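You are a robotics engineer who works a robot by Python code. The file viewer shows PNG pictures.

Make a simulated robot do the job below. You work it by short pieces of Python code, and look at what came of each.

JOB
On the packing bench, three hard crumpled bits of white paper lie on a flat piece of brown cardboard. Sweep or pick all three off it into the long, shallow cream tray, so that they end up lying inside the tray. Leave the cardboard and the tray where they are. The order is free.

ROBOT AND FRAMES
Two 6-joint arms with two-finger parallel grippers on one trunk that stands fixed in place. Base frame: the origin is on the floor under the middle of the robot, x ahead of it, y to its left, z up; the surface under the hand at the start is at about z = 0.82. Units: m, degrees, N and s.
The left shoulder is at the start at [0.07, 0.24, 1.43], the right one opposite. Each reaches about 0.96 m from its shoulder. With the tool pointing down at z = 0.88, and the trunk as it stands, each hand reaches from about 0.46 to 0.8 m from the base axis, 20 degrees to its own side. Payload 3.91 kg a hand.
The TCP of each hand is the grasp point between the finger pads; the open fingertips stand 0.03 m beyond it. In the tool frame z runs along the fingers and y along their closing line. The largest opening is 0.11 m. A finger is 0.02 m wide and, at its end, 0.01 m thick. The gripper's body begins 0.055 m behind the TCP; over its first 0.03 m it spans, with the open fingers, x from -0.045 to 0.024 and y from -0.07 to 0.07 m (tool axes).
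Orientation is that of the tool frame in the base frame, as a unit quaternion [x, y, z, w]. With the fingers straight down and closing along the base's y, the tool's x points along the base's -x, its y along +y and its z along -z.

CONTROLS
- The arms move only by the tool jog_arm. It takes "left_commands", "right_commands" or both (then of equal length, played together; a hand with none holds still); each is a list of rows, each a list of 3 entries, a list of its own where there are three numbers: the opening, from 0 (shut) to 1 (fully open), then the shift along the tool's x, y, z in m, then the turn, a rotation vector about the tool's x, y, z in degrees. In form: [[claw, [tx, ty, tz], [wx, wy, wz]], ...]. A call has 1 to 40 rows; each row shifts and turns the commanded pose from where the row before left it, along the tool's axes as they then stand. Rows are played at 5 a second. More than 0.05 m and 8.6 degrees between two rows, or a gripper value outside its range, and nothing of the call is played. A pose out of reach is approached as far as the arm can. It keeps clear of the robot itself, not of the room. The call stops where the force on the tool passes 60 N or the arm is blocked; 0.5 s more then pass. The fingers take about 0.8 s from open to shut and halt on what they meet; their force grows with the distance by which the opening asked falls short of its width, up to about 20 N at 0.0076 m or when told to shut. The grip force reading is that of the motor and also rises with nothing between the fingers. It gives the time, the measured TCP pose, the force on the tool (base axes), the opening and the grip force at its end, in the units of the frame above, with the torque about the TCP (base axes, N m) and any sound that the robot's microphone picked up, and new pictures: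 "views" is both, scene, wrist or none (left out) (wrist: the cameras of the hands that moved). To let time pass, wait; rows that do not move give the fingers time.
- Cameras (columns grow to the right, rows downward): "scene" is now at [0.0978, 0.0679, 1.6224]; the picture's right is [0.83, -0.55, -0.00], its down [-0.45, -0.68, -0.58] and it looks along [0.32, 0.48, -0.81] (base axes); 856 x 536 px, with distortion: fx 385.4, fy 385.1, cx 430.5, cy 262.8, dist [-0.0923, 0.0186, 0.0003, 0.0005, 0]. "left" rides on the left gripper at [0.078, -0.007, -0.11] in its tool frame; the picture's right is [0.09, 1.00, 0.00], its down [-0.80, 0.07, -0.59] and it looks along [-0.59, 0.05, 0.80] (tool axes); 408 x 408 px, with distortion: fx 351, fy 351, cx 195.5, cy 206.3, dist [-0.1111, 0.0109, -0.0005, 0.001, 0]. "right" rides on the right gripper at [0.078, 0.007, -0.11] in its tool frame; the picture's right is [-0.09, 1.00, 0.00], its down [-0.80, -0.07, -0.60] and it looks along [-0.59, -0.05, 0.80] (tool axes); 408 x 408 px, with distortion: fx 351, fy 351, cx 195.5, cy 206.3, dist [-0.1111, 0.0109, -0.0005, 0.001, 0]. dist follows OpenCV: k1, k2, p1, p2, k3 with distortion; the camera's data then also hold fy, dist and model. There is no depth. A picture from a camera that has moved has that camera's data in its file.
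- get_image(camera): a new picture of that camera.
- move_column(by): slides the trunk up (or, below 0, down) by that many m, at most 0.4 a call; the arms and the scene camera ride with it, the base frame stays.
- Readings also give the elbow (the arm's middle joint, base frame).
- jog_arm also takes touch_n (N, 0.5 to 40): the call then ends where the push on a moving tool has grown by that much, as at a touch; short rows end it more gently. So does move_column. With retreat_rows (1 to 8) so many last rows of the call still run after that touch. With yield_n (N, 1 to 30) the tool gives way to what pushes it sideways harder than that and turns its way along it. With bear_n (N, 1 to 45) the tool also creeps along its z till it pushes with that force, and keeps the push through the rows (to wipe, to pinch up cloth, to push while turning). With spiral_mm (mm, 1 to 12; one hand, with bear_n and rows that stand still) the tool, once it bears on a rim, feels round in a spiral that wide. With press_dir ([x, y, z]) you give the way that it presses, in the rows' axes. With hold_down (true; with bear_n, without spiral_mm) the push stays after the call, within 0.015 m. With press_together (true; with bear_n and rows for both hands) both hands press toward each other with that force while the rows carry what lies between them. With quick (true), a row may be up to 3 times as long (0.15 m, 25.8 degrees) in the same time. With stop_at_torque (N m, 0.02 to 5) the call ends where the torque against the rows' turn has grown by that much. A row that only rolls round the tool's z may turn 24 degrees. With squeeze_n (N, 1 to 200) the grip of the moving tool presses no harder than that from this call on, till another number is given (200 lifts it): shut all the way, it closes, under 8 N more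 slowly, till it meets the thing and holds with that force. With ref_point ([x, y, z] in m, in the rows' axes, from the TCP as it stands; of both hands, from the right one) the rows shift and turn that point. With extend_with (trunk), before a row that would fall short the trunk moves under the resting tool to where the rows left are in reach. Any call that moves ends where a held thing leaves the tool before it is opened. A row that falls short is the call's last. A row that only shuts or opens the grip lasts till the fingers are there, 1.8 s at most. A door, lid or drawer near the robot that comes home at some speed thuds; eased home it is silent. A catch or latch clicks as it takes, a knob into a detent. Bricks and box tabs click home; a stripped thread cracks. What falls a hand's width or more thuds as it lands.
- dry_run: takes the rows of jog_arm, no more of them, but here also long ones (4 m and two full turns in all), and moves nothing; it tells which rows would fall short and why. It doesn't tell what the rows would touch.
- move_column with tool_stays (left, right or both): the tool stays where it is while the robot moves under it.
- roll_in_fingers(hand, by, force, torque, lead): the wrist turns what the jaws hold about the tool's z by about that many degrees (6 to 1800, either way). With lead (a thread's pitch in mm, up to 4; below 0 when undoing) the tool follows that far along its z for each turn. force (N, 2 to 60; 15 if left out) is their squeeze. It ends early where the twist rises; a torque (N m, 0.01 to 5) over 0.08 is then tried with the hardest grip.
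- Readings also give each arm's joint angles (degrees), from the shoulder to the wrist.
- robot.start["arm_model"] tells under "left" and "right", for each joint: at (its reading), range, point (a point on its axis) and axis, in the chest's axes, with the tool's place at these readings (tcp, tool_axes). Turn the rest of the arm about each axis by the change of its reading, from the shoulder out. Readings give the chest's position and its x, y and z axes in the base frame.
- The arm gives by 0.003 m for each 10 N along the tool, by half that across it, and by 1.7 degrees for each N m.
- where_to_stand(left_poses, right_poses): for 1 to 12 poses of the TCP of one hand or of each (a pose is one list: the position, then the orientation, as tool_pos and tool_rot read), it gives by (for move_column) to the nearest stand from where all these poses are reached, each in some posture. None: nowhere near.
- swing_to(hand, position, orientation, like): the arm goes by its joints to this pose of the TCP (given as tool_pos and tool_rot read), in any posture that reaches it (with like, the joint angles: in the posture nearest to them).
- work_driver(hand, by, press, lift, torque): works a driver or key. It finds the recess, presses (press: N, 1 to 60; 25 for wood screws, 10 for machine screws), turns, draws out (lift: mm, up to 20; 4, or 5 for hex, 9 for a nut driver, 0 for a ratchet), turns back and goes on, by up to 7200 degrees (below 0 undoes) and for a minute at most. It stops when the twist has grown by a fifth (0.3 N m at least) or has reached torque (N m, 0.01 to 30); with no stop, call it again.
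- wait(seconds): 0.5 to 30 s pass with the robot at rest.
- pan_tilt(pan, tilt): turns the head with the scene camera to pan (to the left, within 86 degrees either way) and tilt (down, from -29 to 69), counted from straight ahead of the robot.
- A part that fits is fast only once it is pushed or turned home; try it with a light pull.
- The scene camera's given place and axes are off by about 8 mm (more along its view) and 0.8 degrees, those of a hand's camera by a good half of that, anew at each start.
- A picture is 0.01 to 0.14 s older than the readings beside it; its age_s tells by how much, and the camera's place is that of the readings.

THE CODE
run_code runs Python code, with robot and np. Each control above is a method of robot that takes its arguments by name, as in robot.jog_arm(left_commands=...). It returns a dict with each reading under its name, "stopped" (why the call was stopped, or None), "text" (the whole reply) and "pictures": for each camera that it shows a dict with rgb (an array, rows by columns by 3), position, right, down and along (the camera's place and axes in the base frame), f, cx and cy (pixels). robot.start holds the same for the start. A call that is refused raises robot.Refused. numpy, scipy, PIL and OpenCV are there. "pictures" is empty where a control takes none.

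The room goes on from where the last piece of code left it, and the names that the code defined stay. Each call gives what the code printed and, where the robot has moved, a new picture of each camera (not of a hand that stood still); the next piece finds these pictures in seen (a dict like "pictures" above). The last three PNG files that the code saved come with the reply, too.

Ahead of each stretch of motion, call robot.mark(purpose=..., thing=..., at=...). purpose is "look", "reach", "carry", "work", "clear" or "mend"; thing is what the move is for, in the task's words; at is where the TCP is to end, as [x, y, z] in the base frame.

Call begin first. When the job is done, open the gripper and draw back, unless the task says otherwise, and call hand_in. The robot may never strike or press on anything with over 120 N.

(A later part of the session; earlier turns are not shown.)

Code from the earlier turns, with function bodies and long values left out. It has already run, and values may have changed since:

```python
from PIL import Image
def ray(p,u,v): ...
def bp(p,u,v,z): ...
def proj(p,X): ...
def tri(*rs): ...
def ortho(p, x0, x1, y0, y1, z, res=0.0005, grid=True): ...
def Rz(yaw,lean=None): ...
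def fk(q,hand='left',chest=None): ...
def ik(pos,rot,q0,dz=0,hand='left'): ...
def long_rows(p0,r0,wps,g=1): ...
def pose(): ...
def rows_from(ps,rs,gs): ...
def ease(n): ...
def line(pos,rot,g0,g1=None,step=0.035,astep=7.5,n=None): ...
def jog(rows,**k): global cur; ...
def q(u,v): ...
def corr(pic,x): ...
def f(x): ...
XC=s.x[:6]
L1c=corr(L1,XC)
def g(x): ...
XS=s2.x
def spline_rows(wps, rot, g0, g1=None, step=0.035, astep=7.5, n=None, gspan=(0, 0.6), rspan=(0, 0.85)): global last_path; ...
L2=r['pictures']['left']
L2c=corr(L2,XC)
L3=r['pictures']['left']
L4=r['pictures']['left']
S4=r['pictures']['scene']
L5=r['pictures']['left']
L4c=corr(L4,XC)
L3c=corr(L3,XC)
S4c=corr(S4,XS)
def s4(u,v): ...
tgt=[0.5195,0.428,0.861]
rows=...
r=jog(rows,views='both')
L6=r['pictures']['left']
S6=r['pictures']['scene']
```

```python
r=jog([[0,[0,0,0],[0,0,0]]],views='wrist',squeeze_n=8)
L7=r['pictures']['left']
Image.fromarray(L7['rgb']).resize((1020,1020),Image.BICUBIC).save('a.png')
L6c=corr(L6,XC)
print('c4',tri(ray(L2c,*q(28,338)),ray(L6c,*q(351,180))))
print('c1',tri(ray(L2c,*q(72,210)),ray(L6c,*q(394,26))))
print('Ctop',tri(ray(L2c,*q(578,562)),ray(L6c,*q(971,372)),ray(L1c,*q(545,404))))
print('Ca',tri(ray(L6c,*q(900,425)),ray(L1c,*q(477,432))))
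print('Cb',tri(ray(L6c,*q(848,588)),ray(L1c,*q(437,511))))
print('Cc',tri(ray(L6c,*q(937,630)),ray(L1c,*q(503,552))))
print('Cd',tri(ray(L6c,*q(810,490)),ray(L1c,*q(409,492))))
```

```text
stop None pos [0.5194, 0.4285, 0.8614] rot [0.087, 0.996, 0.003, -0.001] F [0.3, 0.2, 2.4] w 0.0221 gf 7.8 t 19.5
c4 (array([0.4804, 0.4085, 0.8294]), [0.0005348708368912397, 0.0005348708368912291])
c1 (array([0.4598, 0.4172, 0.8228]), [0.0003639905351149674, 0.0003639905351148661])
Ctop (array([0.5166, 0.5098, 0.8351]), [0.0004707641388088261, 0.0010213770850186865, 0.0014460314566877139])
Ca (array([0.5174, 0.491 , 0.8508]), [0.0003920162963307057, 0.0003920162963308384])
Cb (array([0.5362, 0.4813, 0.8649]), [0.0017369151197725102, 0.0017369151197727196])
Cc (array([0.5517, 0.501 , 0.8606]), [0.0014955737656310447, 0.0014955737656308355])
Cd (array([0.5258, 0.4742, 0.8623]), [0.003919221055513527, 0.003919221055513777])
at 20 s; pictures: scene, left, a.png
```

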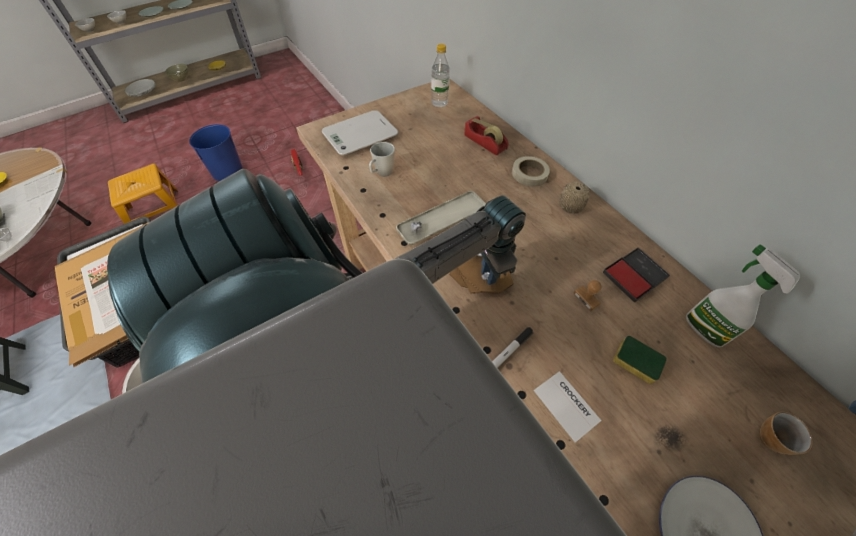

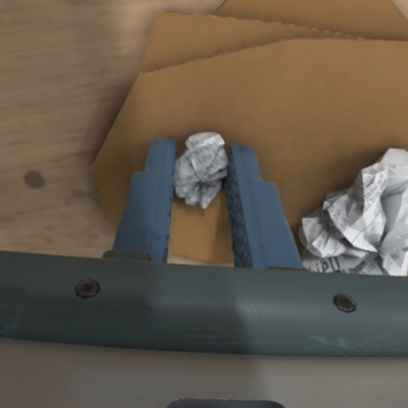

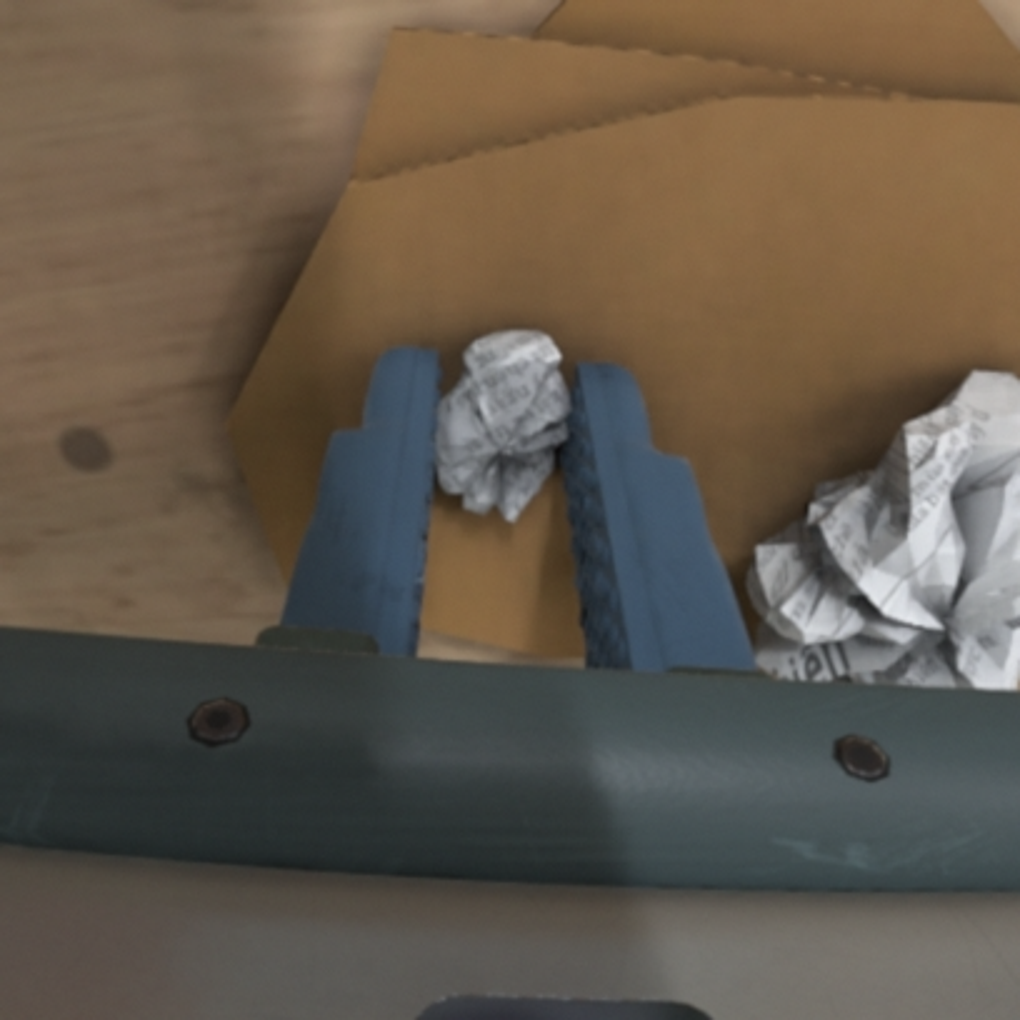

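```python
tgt=[0.502,0.662,0.855]
robot.mark(purpose='carry',thing='second crumpled bit of paper into the cream tray',at=tgt)
rows=spline_rows([[0.519,0.425,0.97],[0.505,0.54,0.93],[0.502,0.664,0.95],[0.502,0.662,0.8555]],Rz(0),0,rspan=(0.15,0.8))
print(last_path)
r=jog(rows,views='both')
L8=r['pictures']['left'];S8=r['pictures']['scene']
Image.fromarray(L8['rgb']).resize((1020,1020),Image.BICUBIC).save('a.png')
Image.fromarray(S8['rgb']).crop((390,180,530,310)).resize((1120,1040),Image.BICUBIC).save('c.png')
```

```text
[[0.5194 0.4284 0.8649]
 [0.5193 0.4288 0.8753]
 [0.5188 0.432  0.8917]
 [0.5174 0.4426 0.9112]
 [0.5151 0.4645 0.9267]
 [0.5124 0.494  0.9346]
 [0.5097 0.5266 0.9366]
 [0.5073 0.56   0.9345]
 [0.5052 0.5922 0.9285]
 [0.5037 0.621  0.9185]
 [0.5027 0.6436 0.9036]
 [0.5022 0.6566 0.8854]
 [0.502  0.6612 0.8693]
 [0.502  0.662  0.859 ]
 [0.502  0.662  0.8555]]
stop None pos [0.5024, 0.6636, 0.8546] rot [0.002, 1.0, 0.001, -0.002] F [0.4, 0.2, 1.9] w 0.0221 gf 7.8 t 23.0
at 23 s; pictures: scene, left, a.png, c.png
```

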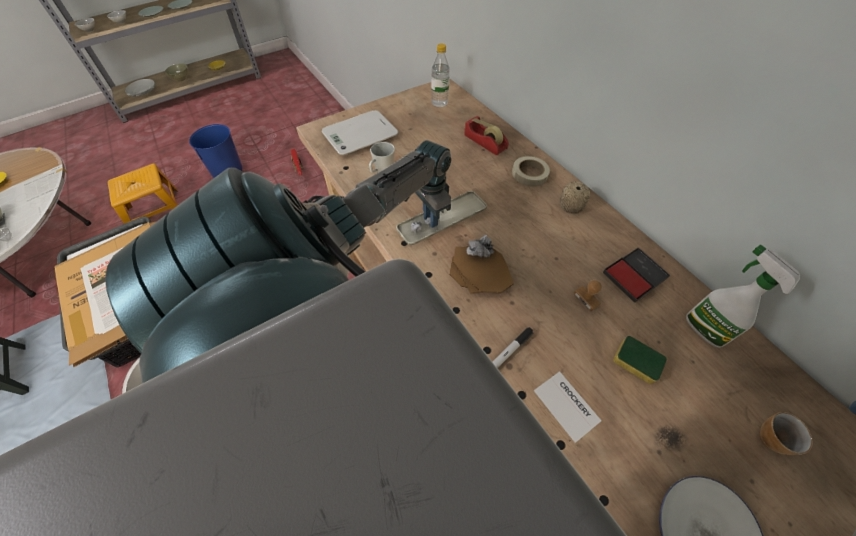

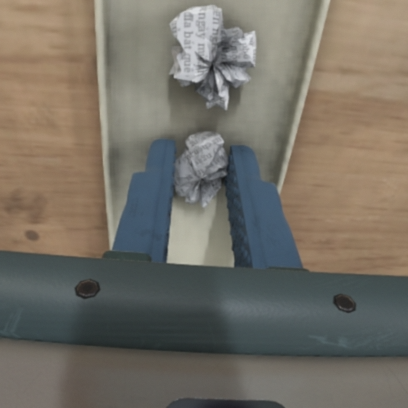

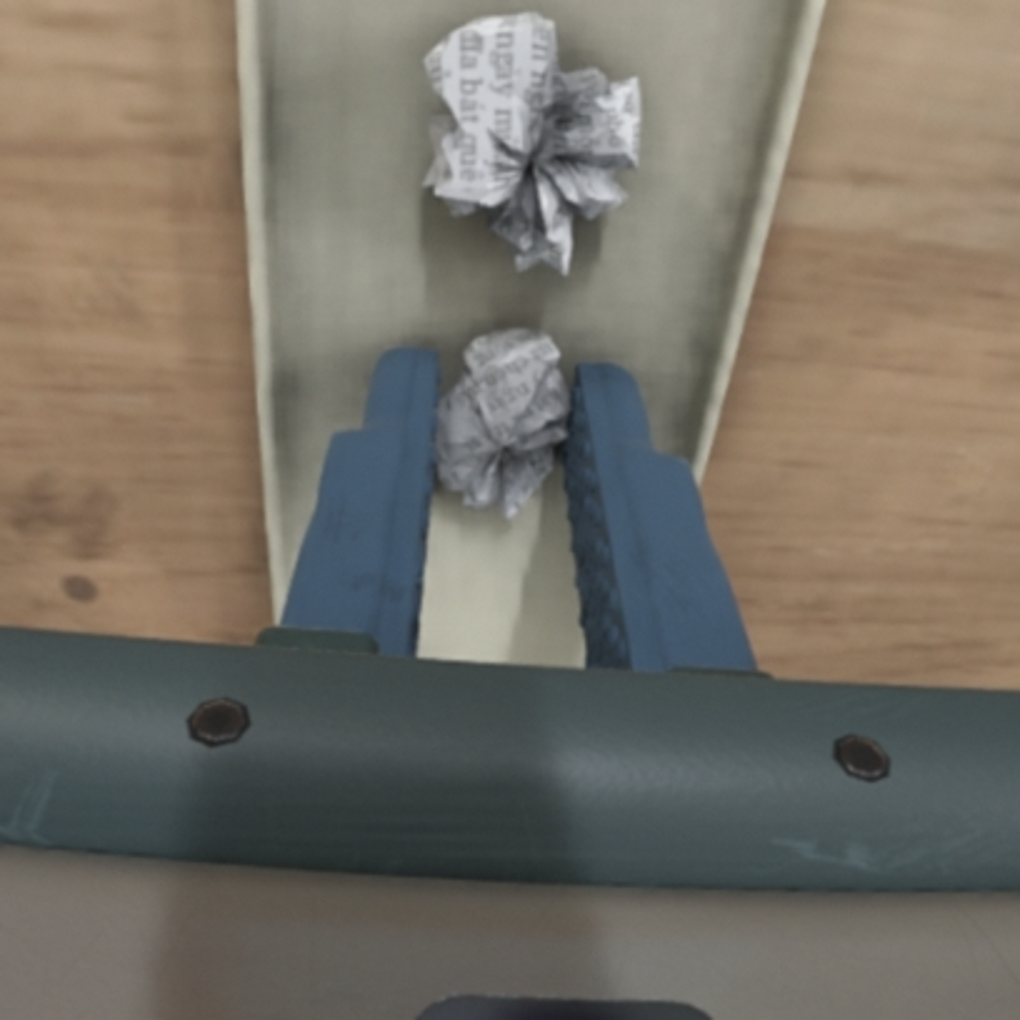

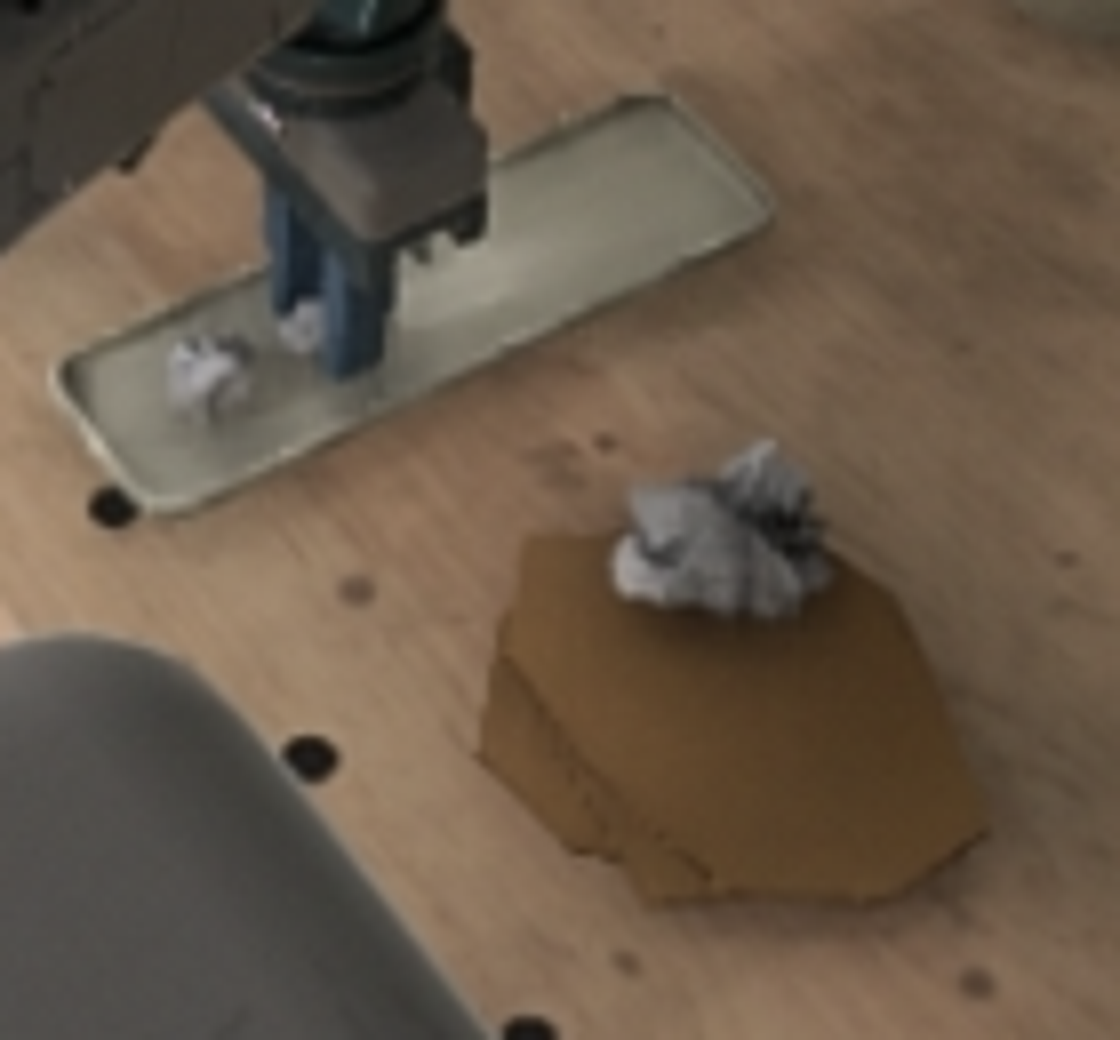

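```python
L7c=corr(L7,XC);L8c=corr(L8,XC)
print('lobe',tri(ray(L7c,*q(755,548)),ray(L1c,*q(409,492))))
print('lobe2',tri(ray(L7c,*q(805,640)),ray(L1c,*q(415,547))))
print('lobe3',tri(ray(L7c,*q(862,622)),ray(L1c,*q(455,545))))
for z in (0.824,0.828,0.832,0.836): print(z,bp(L1c,*q(968,270),z),bp(L1c,*q(955,270),z),bp(L8c,*q(268,300),z),bp(L8c,*q(250,300),z))
Image.fromarray(np.hstack([ortho(L1c,0.49,0.61,0.45,0.56,0.848,0.0002),ortho(L7c,0.49,0.61,0.45,0.56,0.848,0.0002)])).save('a.png')
Image.fromarray(np.hstack([ortho(L1c,0.44,0.52,0.60,0.66,0.83,0.0001),ortho(L8c,0.44,0.52,0.60,0.66,0.83,0.0001)])).save('b.png')
p,rr=pose()
print(robot.dry_run(left_commands=long_rows(p,rr,[((0.502,0.66,0.92),Rz(0)),((0.55,0.5,0.92),Rz(0)),((0.55,0.5,0.87),Rz(0)),((0.575,0.662,0.92),Rz(0)),((0.575,0.662,0.86),Rz(0))]))['text'])
```

```text
lobe (array([0.5442, 0.4727, 0.8445]), [0.0011243577955591549, 0.001124357795559221])
lobe2 (array([0.5477, 0.4762, 0.8653]), [0.0007685971690728318, 0.0007685971690727036])
lobe3 (array([0.5491, 0.4874, 0.8609]), [0.0005870141172274179, 0.0005870141172274436])
0.824 [0.4658 0.6252 0.824 ] [0.4663 0.6213 0.824 ] [0.4878 0.6241 0.824 ] [0.488  0.6211 0.824 ]
0.828 [0.4646 0.6227 0.828 ] [0.4651 0.619  0.828 ] [0.4861 0.625  0.828 ] [0.4863 0.6221 0.828 ]
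0.832 [0.4634 0.6203 0.832 ] [0.4638 0.6166 0.832 ] [0.4844 0.6259 0.832 ] [0.4846 0.6231 0.832 ]
0.836 [0.4622 0.6179 0.836 ] [0.4626 0.6142 0.836 ] [0.4827 0.6268 0.836 ] [0.4829 0.624  0.836 ]
every row is in reach
at 23 s; pictures: scene, a.png, b.png
```

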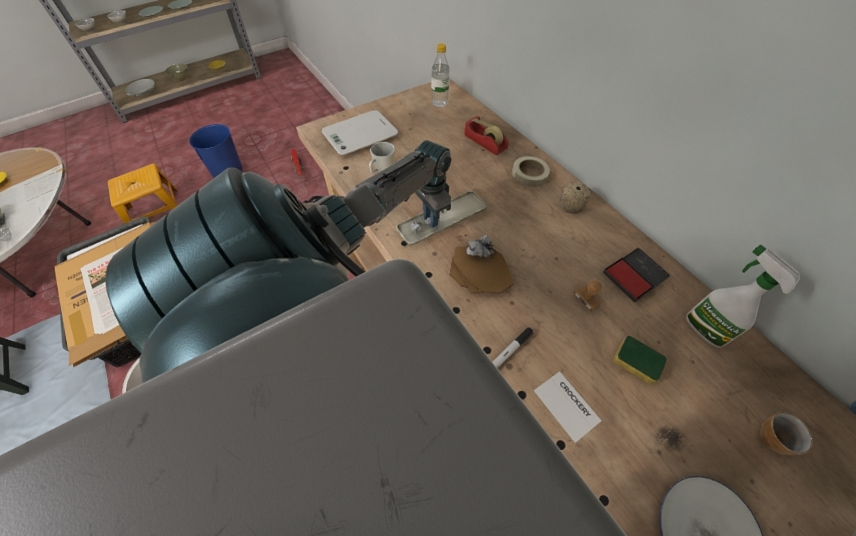

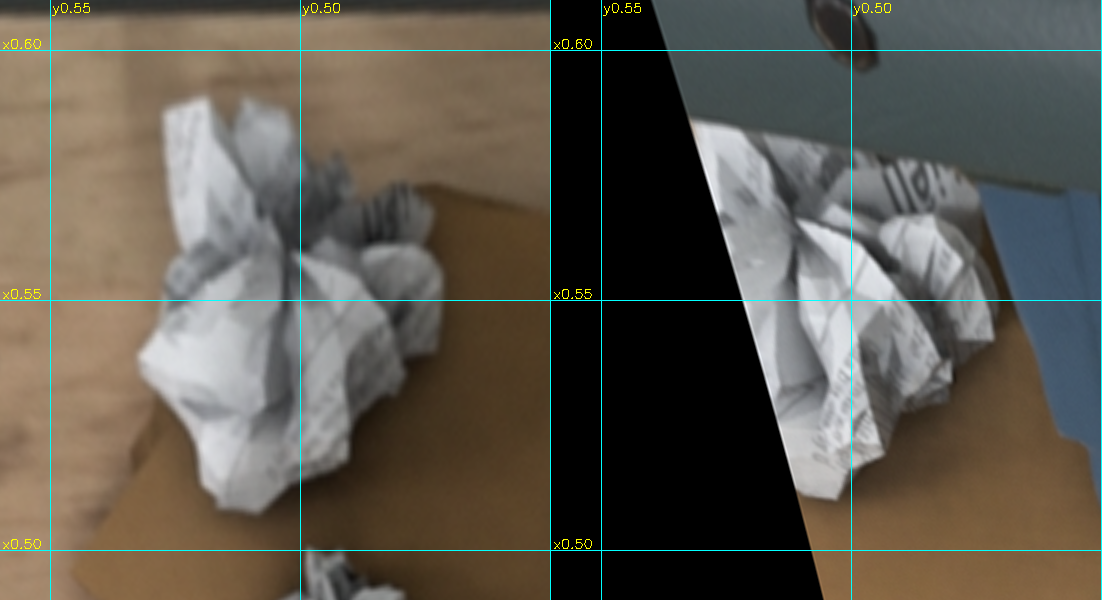

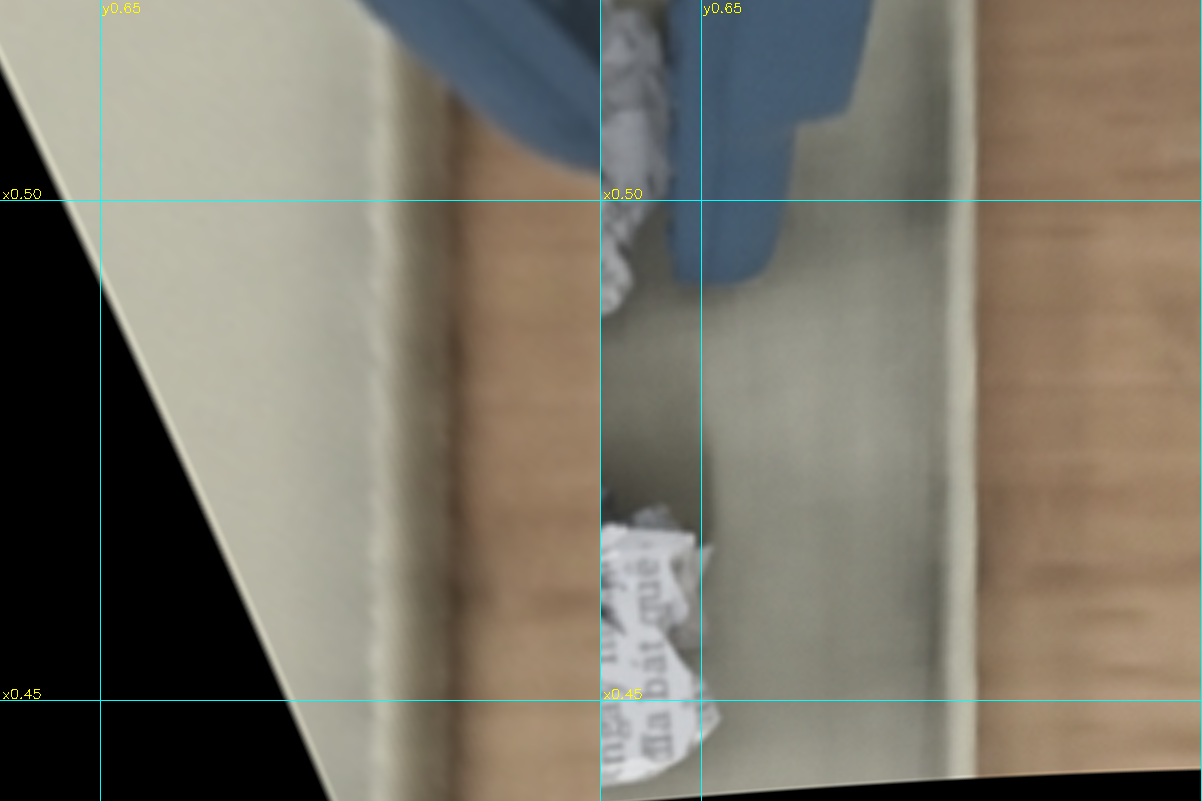

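```python
robot.mark(purpose='clear',thing='second crumpled bit of paper',at=list(map(float,pose()[0])))
r=jog([[0.37,[0,0,0],[0,0,0]]])
tgt=[0.549,0.501,0.872]
robot.mark(purpose='reach',thing='big crumpled bit of paper',at=tgt)
rows=spline_rows([[0.502,0.663,0.96],[0.54,0.53,0.93],[0.550,0.496,0.98],tgt],Rz(0),0.37,0.82,gspan=(0.15,0.45))
print(last_path)
r=jog(rows,views='both')
L9=r['pictures']['left'];S9=r['pictures']['scene']
Image.fromarray(L9['rgb']).resize((1020,1020),Image.BICUBIC).save('a.png')
Image.fromarray(S9['rgb']).crop((390,180,530,310)).resize((1120,1040),Image.BICUBIC).save('c.png')
```

```text
stop None pos [0.5016, 0.6623, 0.8544] rot [-0.001, 1.0, 0.001, -0.002] F [0.4, -0.2, 2.0] w 0.0405 gf 0.0 t 23.7
[[0.5016 0.6623 0.8583]
 [0.502  0.6612 0.8697]
 [0.5035 0.6563 0.8874]
 [0.5074 0.6433 0.9073]
 [0.5139 0.621  0.9239]
 [0.522  0.5928 0.9352]
 [0.5308 0.5623 0.9415]
 [0.5396 0.5322 0.9418]
 [0.5465 0.5086 0.9286]
 [0.5487 0.5015 0.9058]
 [0.5491 0.5006 0.8874]
 [0.549  0.5008 0.8759]
 [0.549  0.501  0.872 ]]
stop None pos [0.5493, 0.5029, 0.8716] rot [0.0, 1.0, -0.004, 0.001] F [-0.1, 0.4, -0.4] w 0.0905 gf 0.1 t 27.6
at 28 s; pictures: scene, left, a.png, c.png
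```

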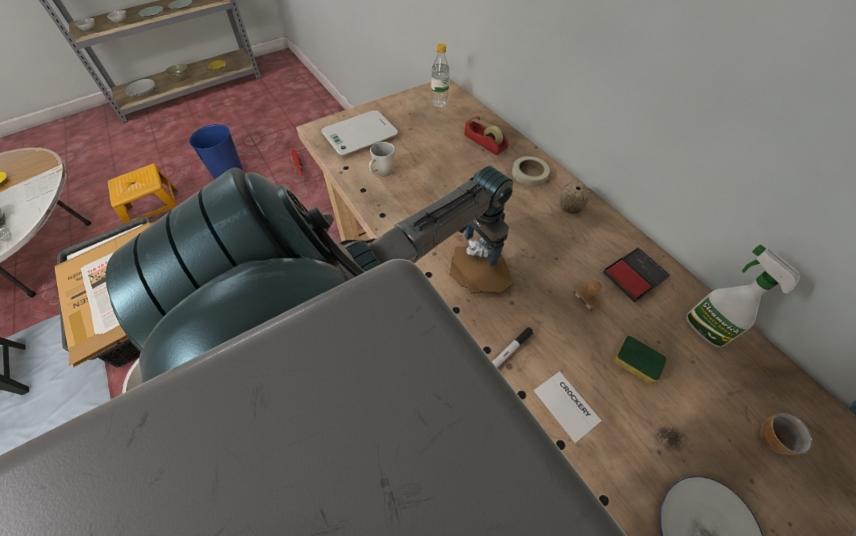

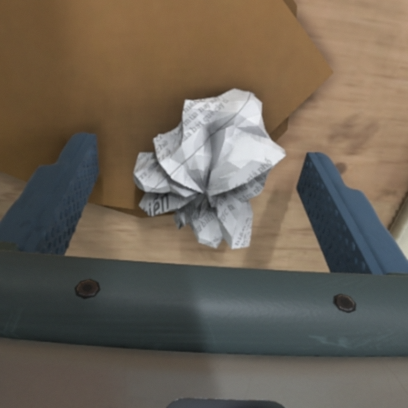

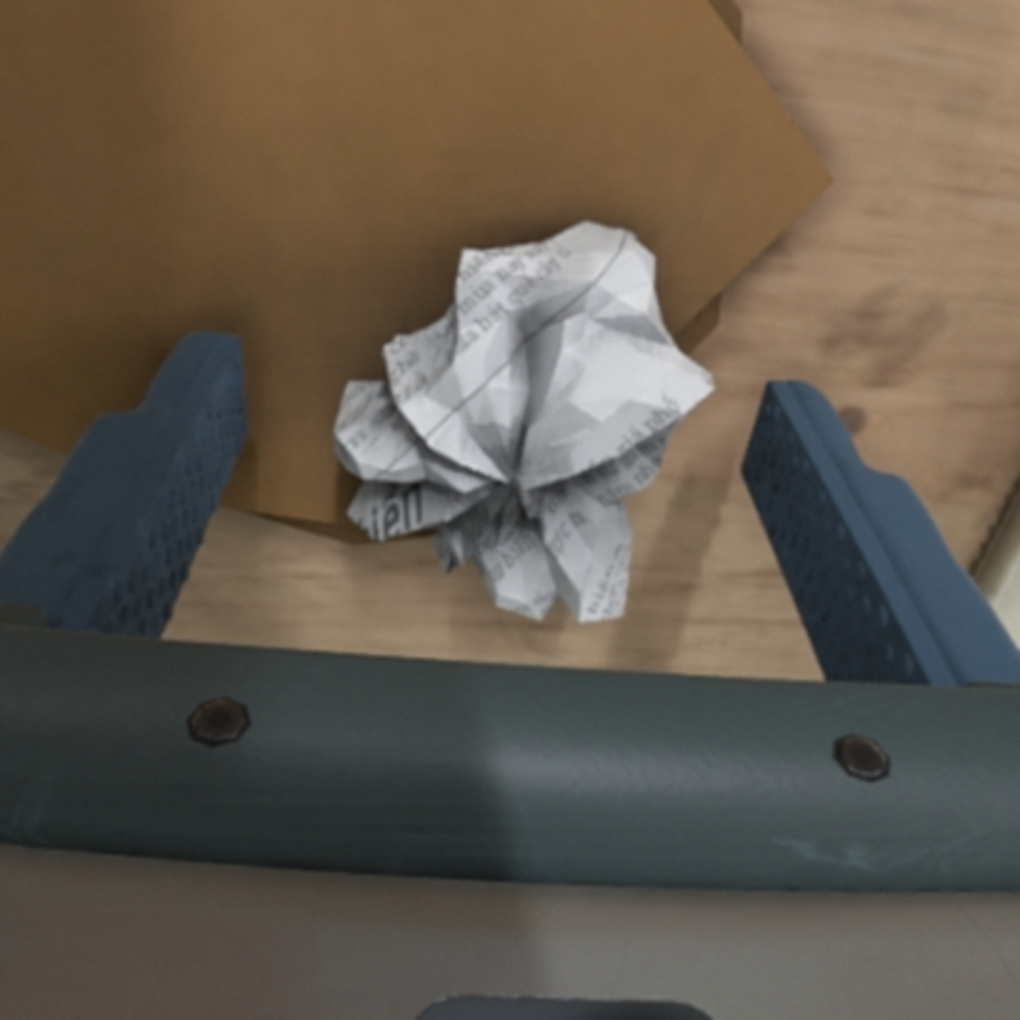

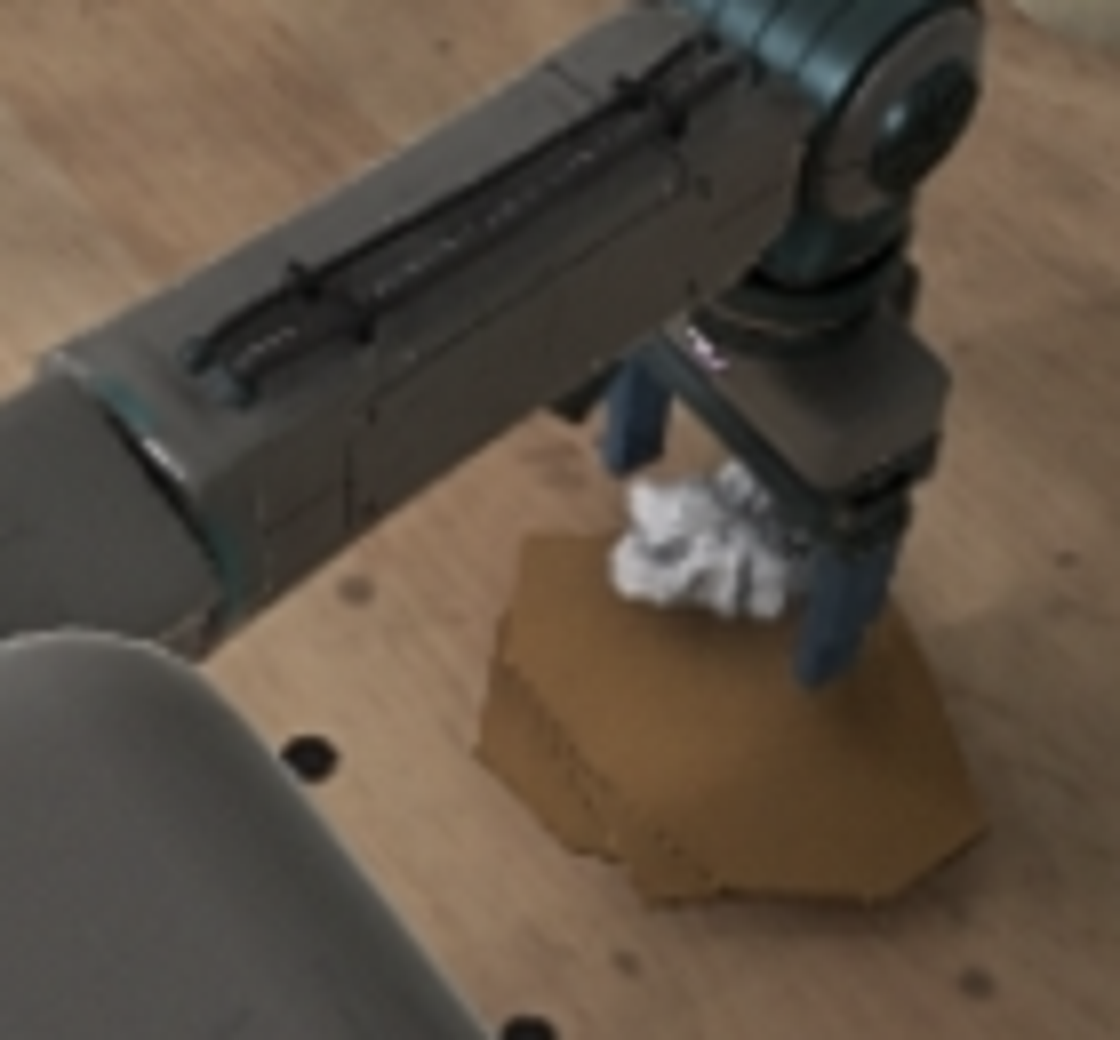

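```python
r=jog([[0,[0,0,0],[0,0,0]]],views='both',squeeze_n=8)
L10=r['pictures']['left'];S10=r['pictures']['scene']
Image.fromarray(L10['rgb']).resize((1020,1020),Image.BICUBIC).save('a.png')
Image.fromarray(ortho(corr(L10,XC),0.49,0.61,0.44,0.56,0.848,0.0002)).save('b.png')
Image.fromarray(S10['rgb']).crop((390,180,530,310)).resize((1120,1040),Image.BICUBIC).save('c.png')
```

```text
stop None pos [0.5501, 0.4994, 0.8711] rot [-0.001, 1.0, -0.002, 0.001] F [0.6, -0.3, -0.4] w 0.0506 gf 5.2 t 30.6
at 31 s; pictures: scene, left, a.png, b.png, c.png
```

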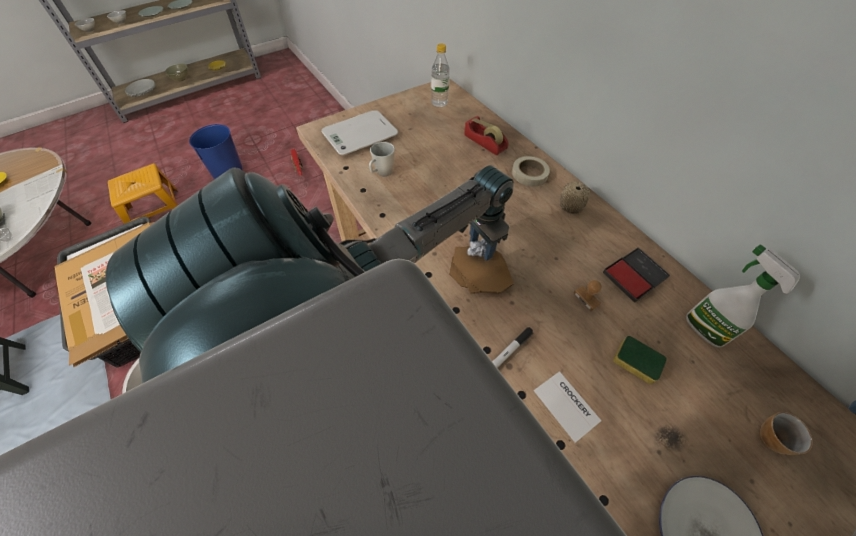

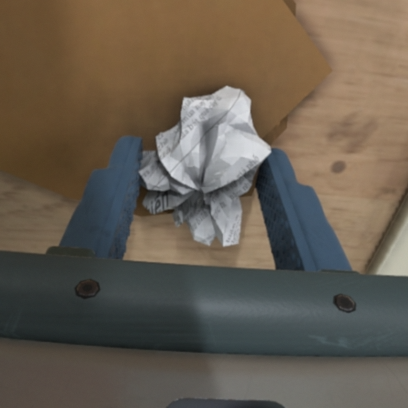

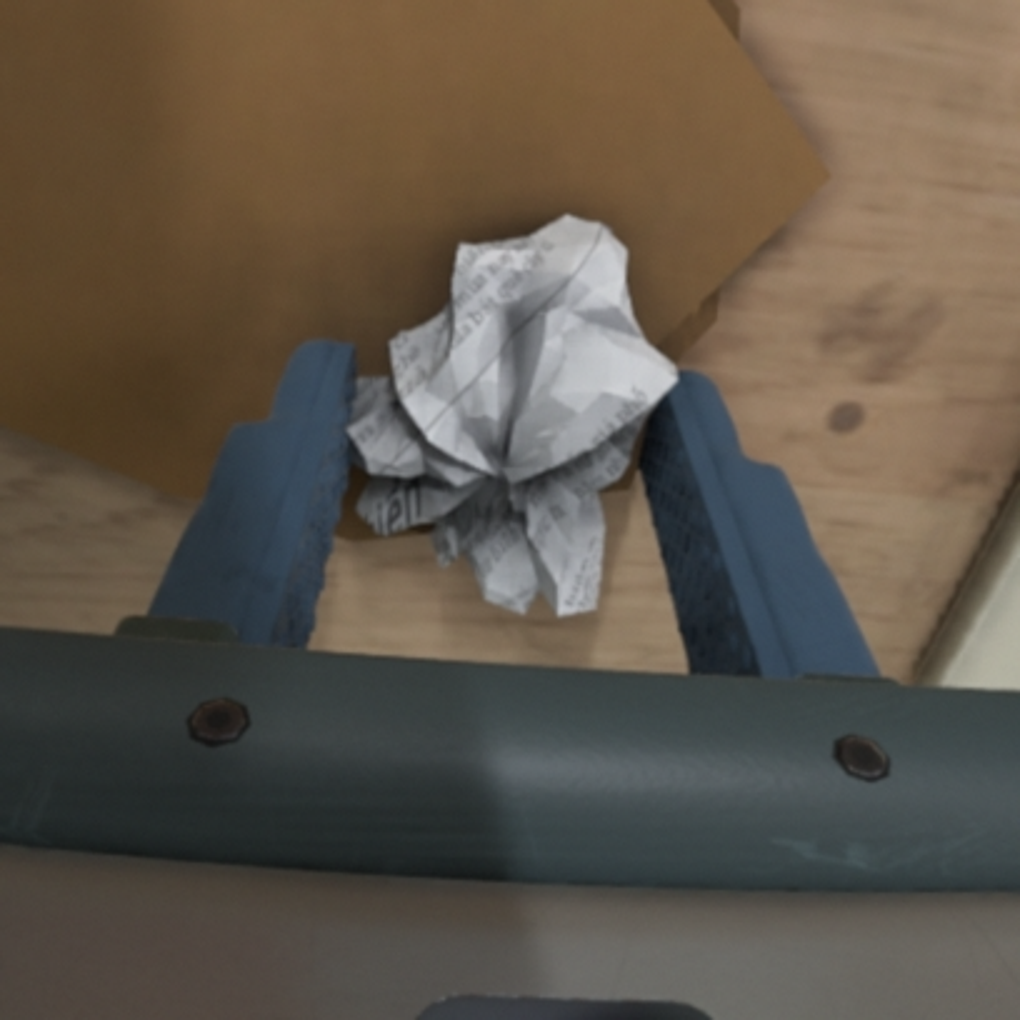

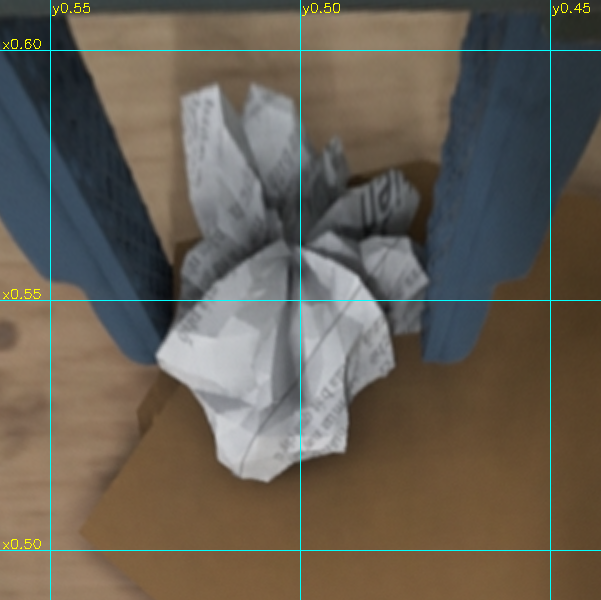

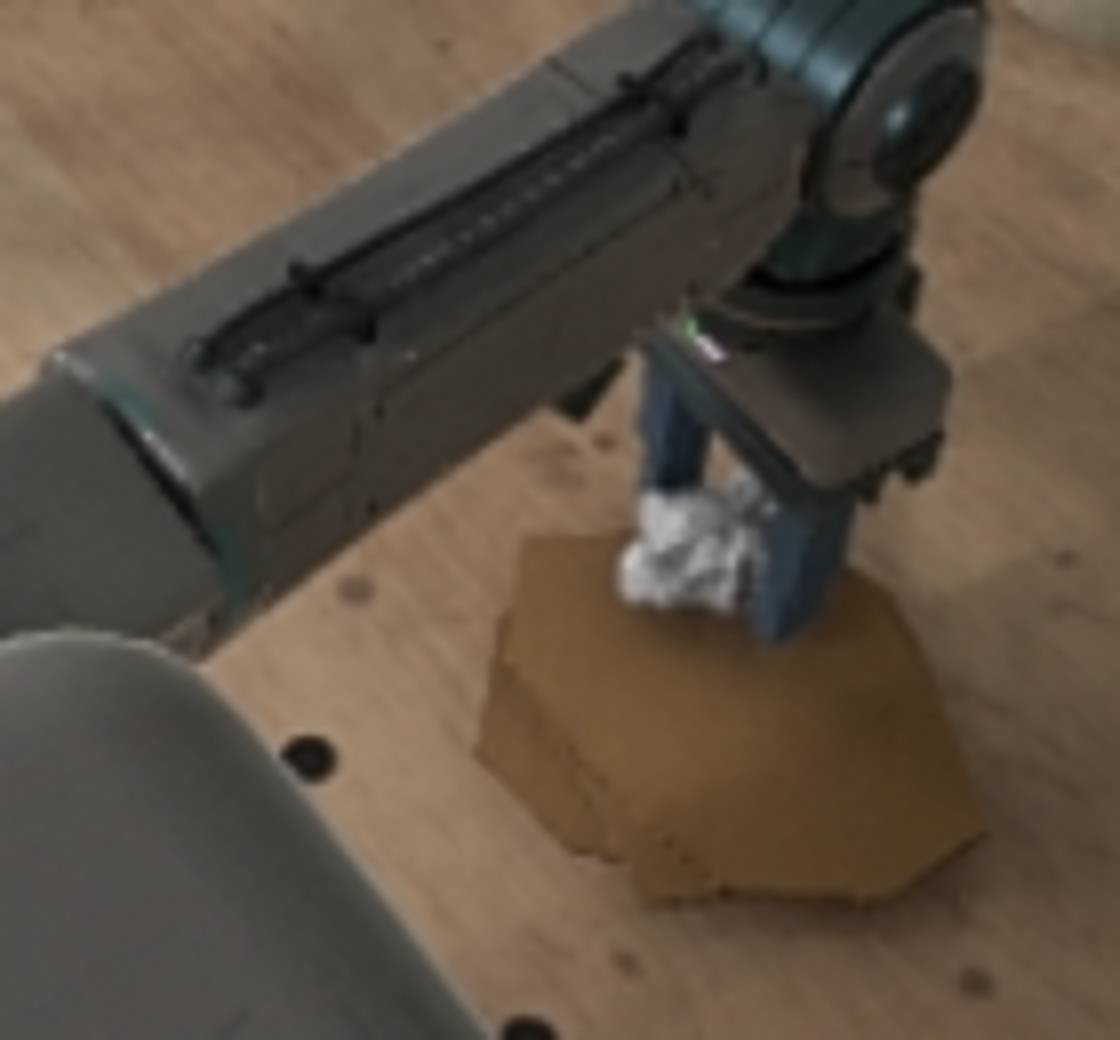

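```python
r=robot.wait(seconds=0.5); cur=r; print(r['left_grip_width'],r['left_gripper_force'],r['left_tool_pos'])
if r['left_grip_width']>0.03 and r['left_gripper_force']>4:
    tgt=[0.572,0.661,0.865]
    robot.mark(purpose='carry',thing='big crumpled bit of paper into the cream tray',at=tgt)
    rows=spline_rows([[0.55,0.5,0.94],[0.572,0.661,0.94],tgt],Rz(0),0,step=0.025)
    r=jog(rows,views='both')
    L11=r['pictures']['left'];S11=r['pictures']['scene']
    Image.fromarray(L11['rgb']).resize((1020,1020),Image.BICUBIC).save('a.png')
    Image.fromarray(S11['rgb']).crop((390,180,530,310)).resize((1120,1040),Image.BICUBIC).save('c.png')
```

```text
0.0485 7.1 [0.5498, 0.4991, 0.871]
stop None pos [0.5722, 0.6633, 0.8677] rot [-0.001, 1.0, -0.001, 0.0] F [0.2, -0.5, 0.1] w 0.0444 gf 6.4 t 35.0
at 35 s; pictures: scene, left, a.png, c.png
```

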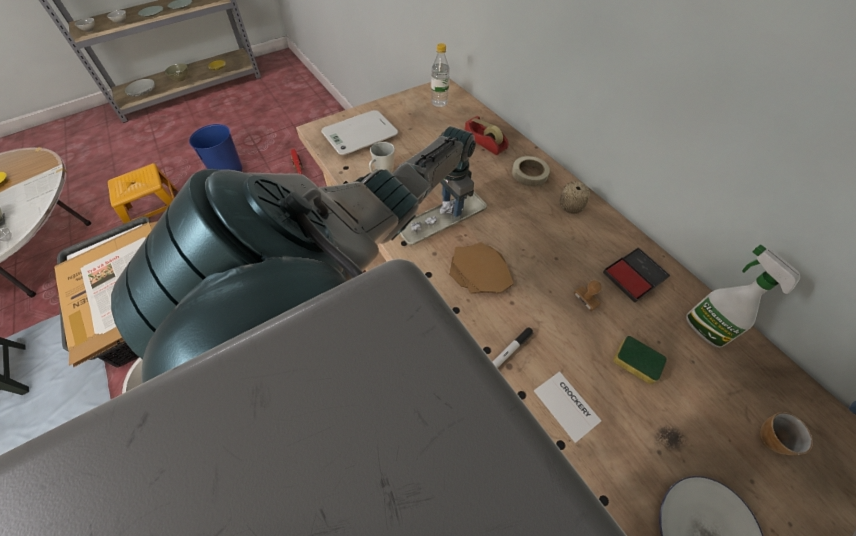

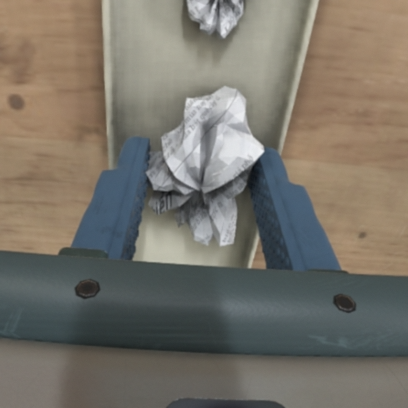

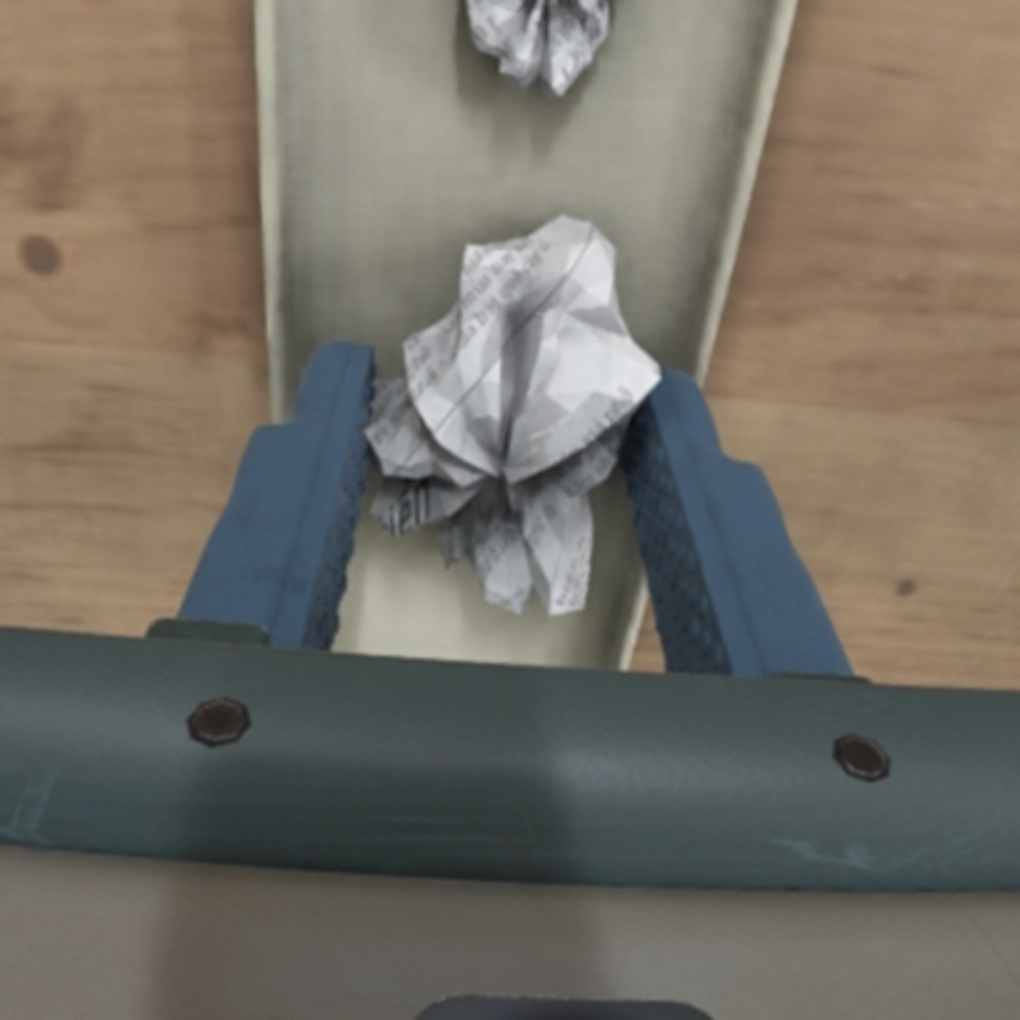

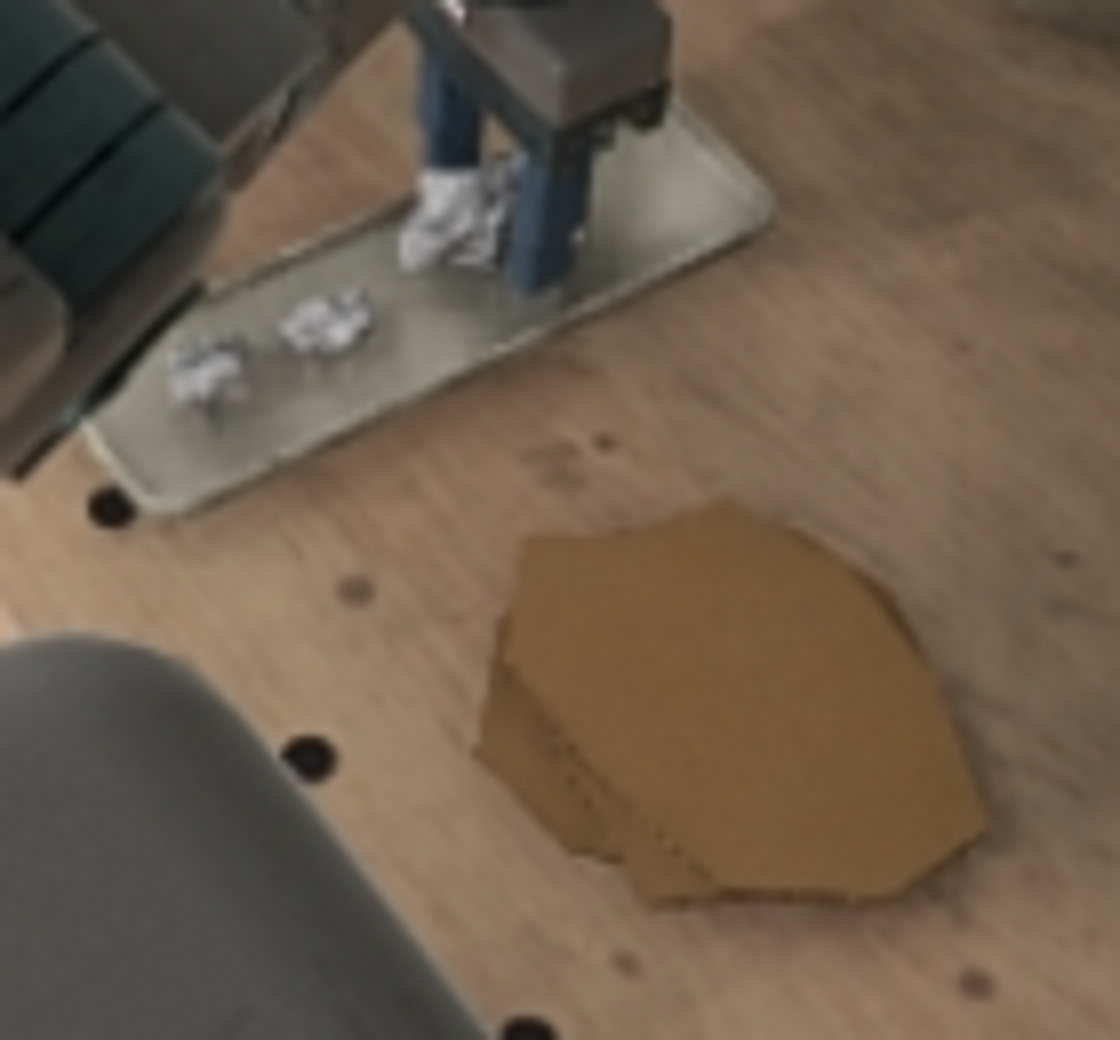

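```python
p,rr=pose()
tgt=[0.572,0.662,0.865]
robot.mark(purpose='carry',thing='big crumpled bit of paper into the cream tray',at=tgt)
r=jog(line(tgt,rr,0,n=2))
robot.mark(purpose='clear',thing='big crumpled bit of paper',at=tgt)
r=jog([[g_,[0,0,0],[0,0,0]] for g_ in (0.46,0.53,0.60,0.67,0.74,0.74)],views='both')
L12=r['pictures']['left']
Image.fromarray(L12['rgb']).resize((1020,1020),Image.BICUBIC).save('a.png')
```

```text
stop None pos [0.5717, 0.6616, 0.8655] rot [0.0, 1.0, -0.001, 0.001] F [-1.1, 0.9, 3.5] w 0.0446 gf 6.7 t 35.8
stop None pos [0.5714, 0.6622, 0.8635] rot [0.0, 1.0, -0.001, 0.0] F [0.2, 0.4, -0.1] w 0.0811 gf 0.1 t 38.4
at 38 s; pictures: scene, left, a.png
```

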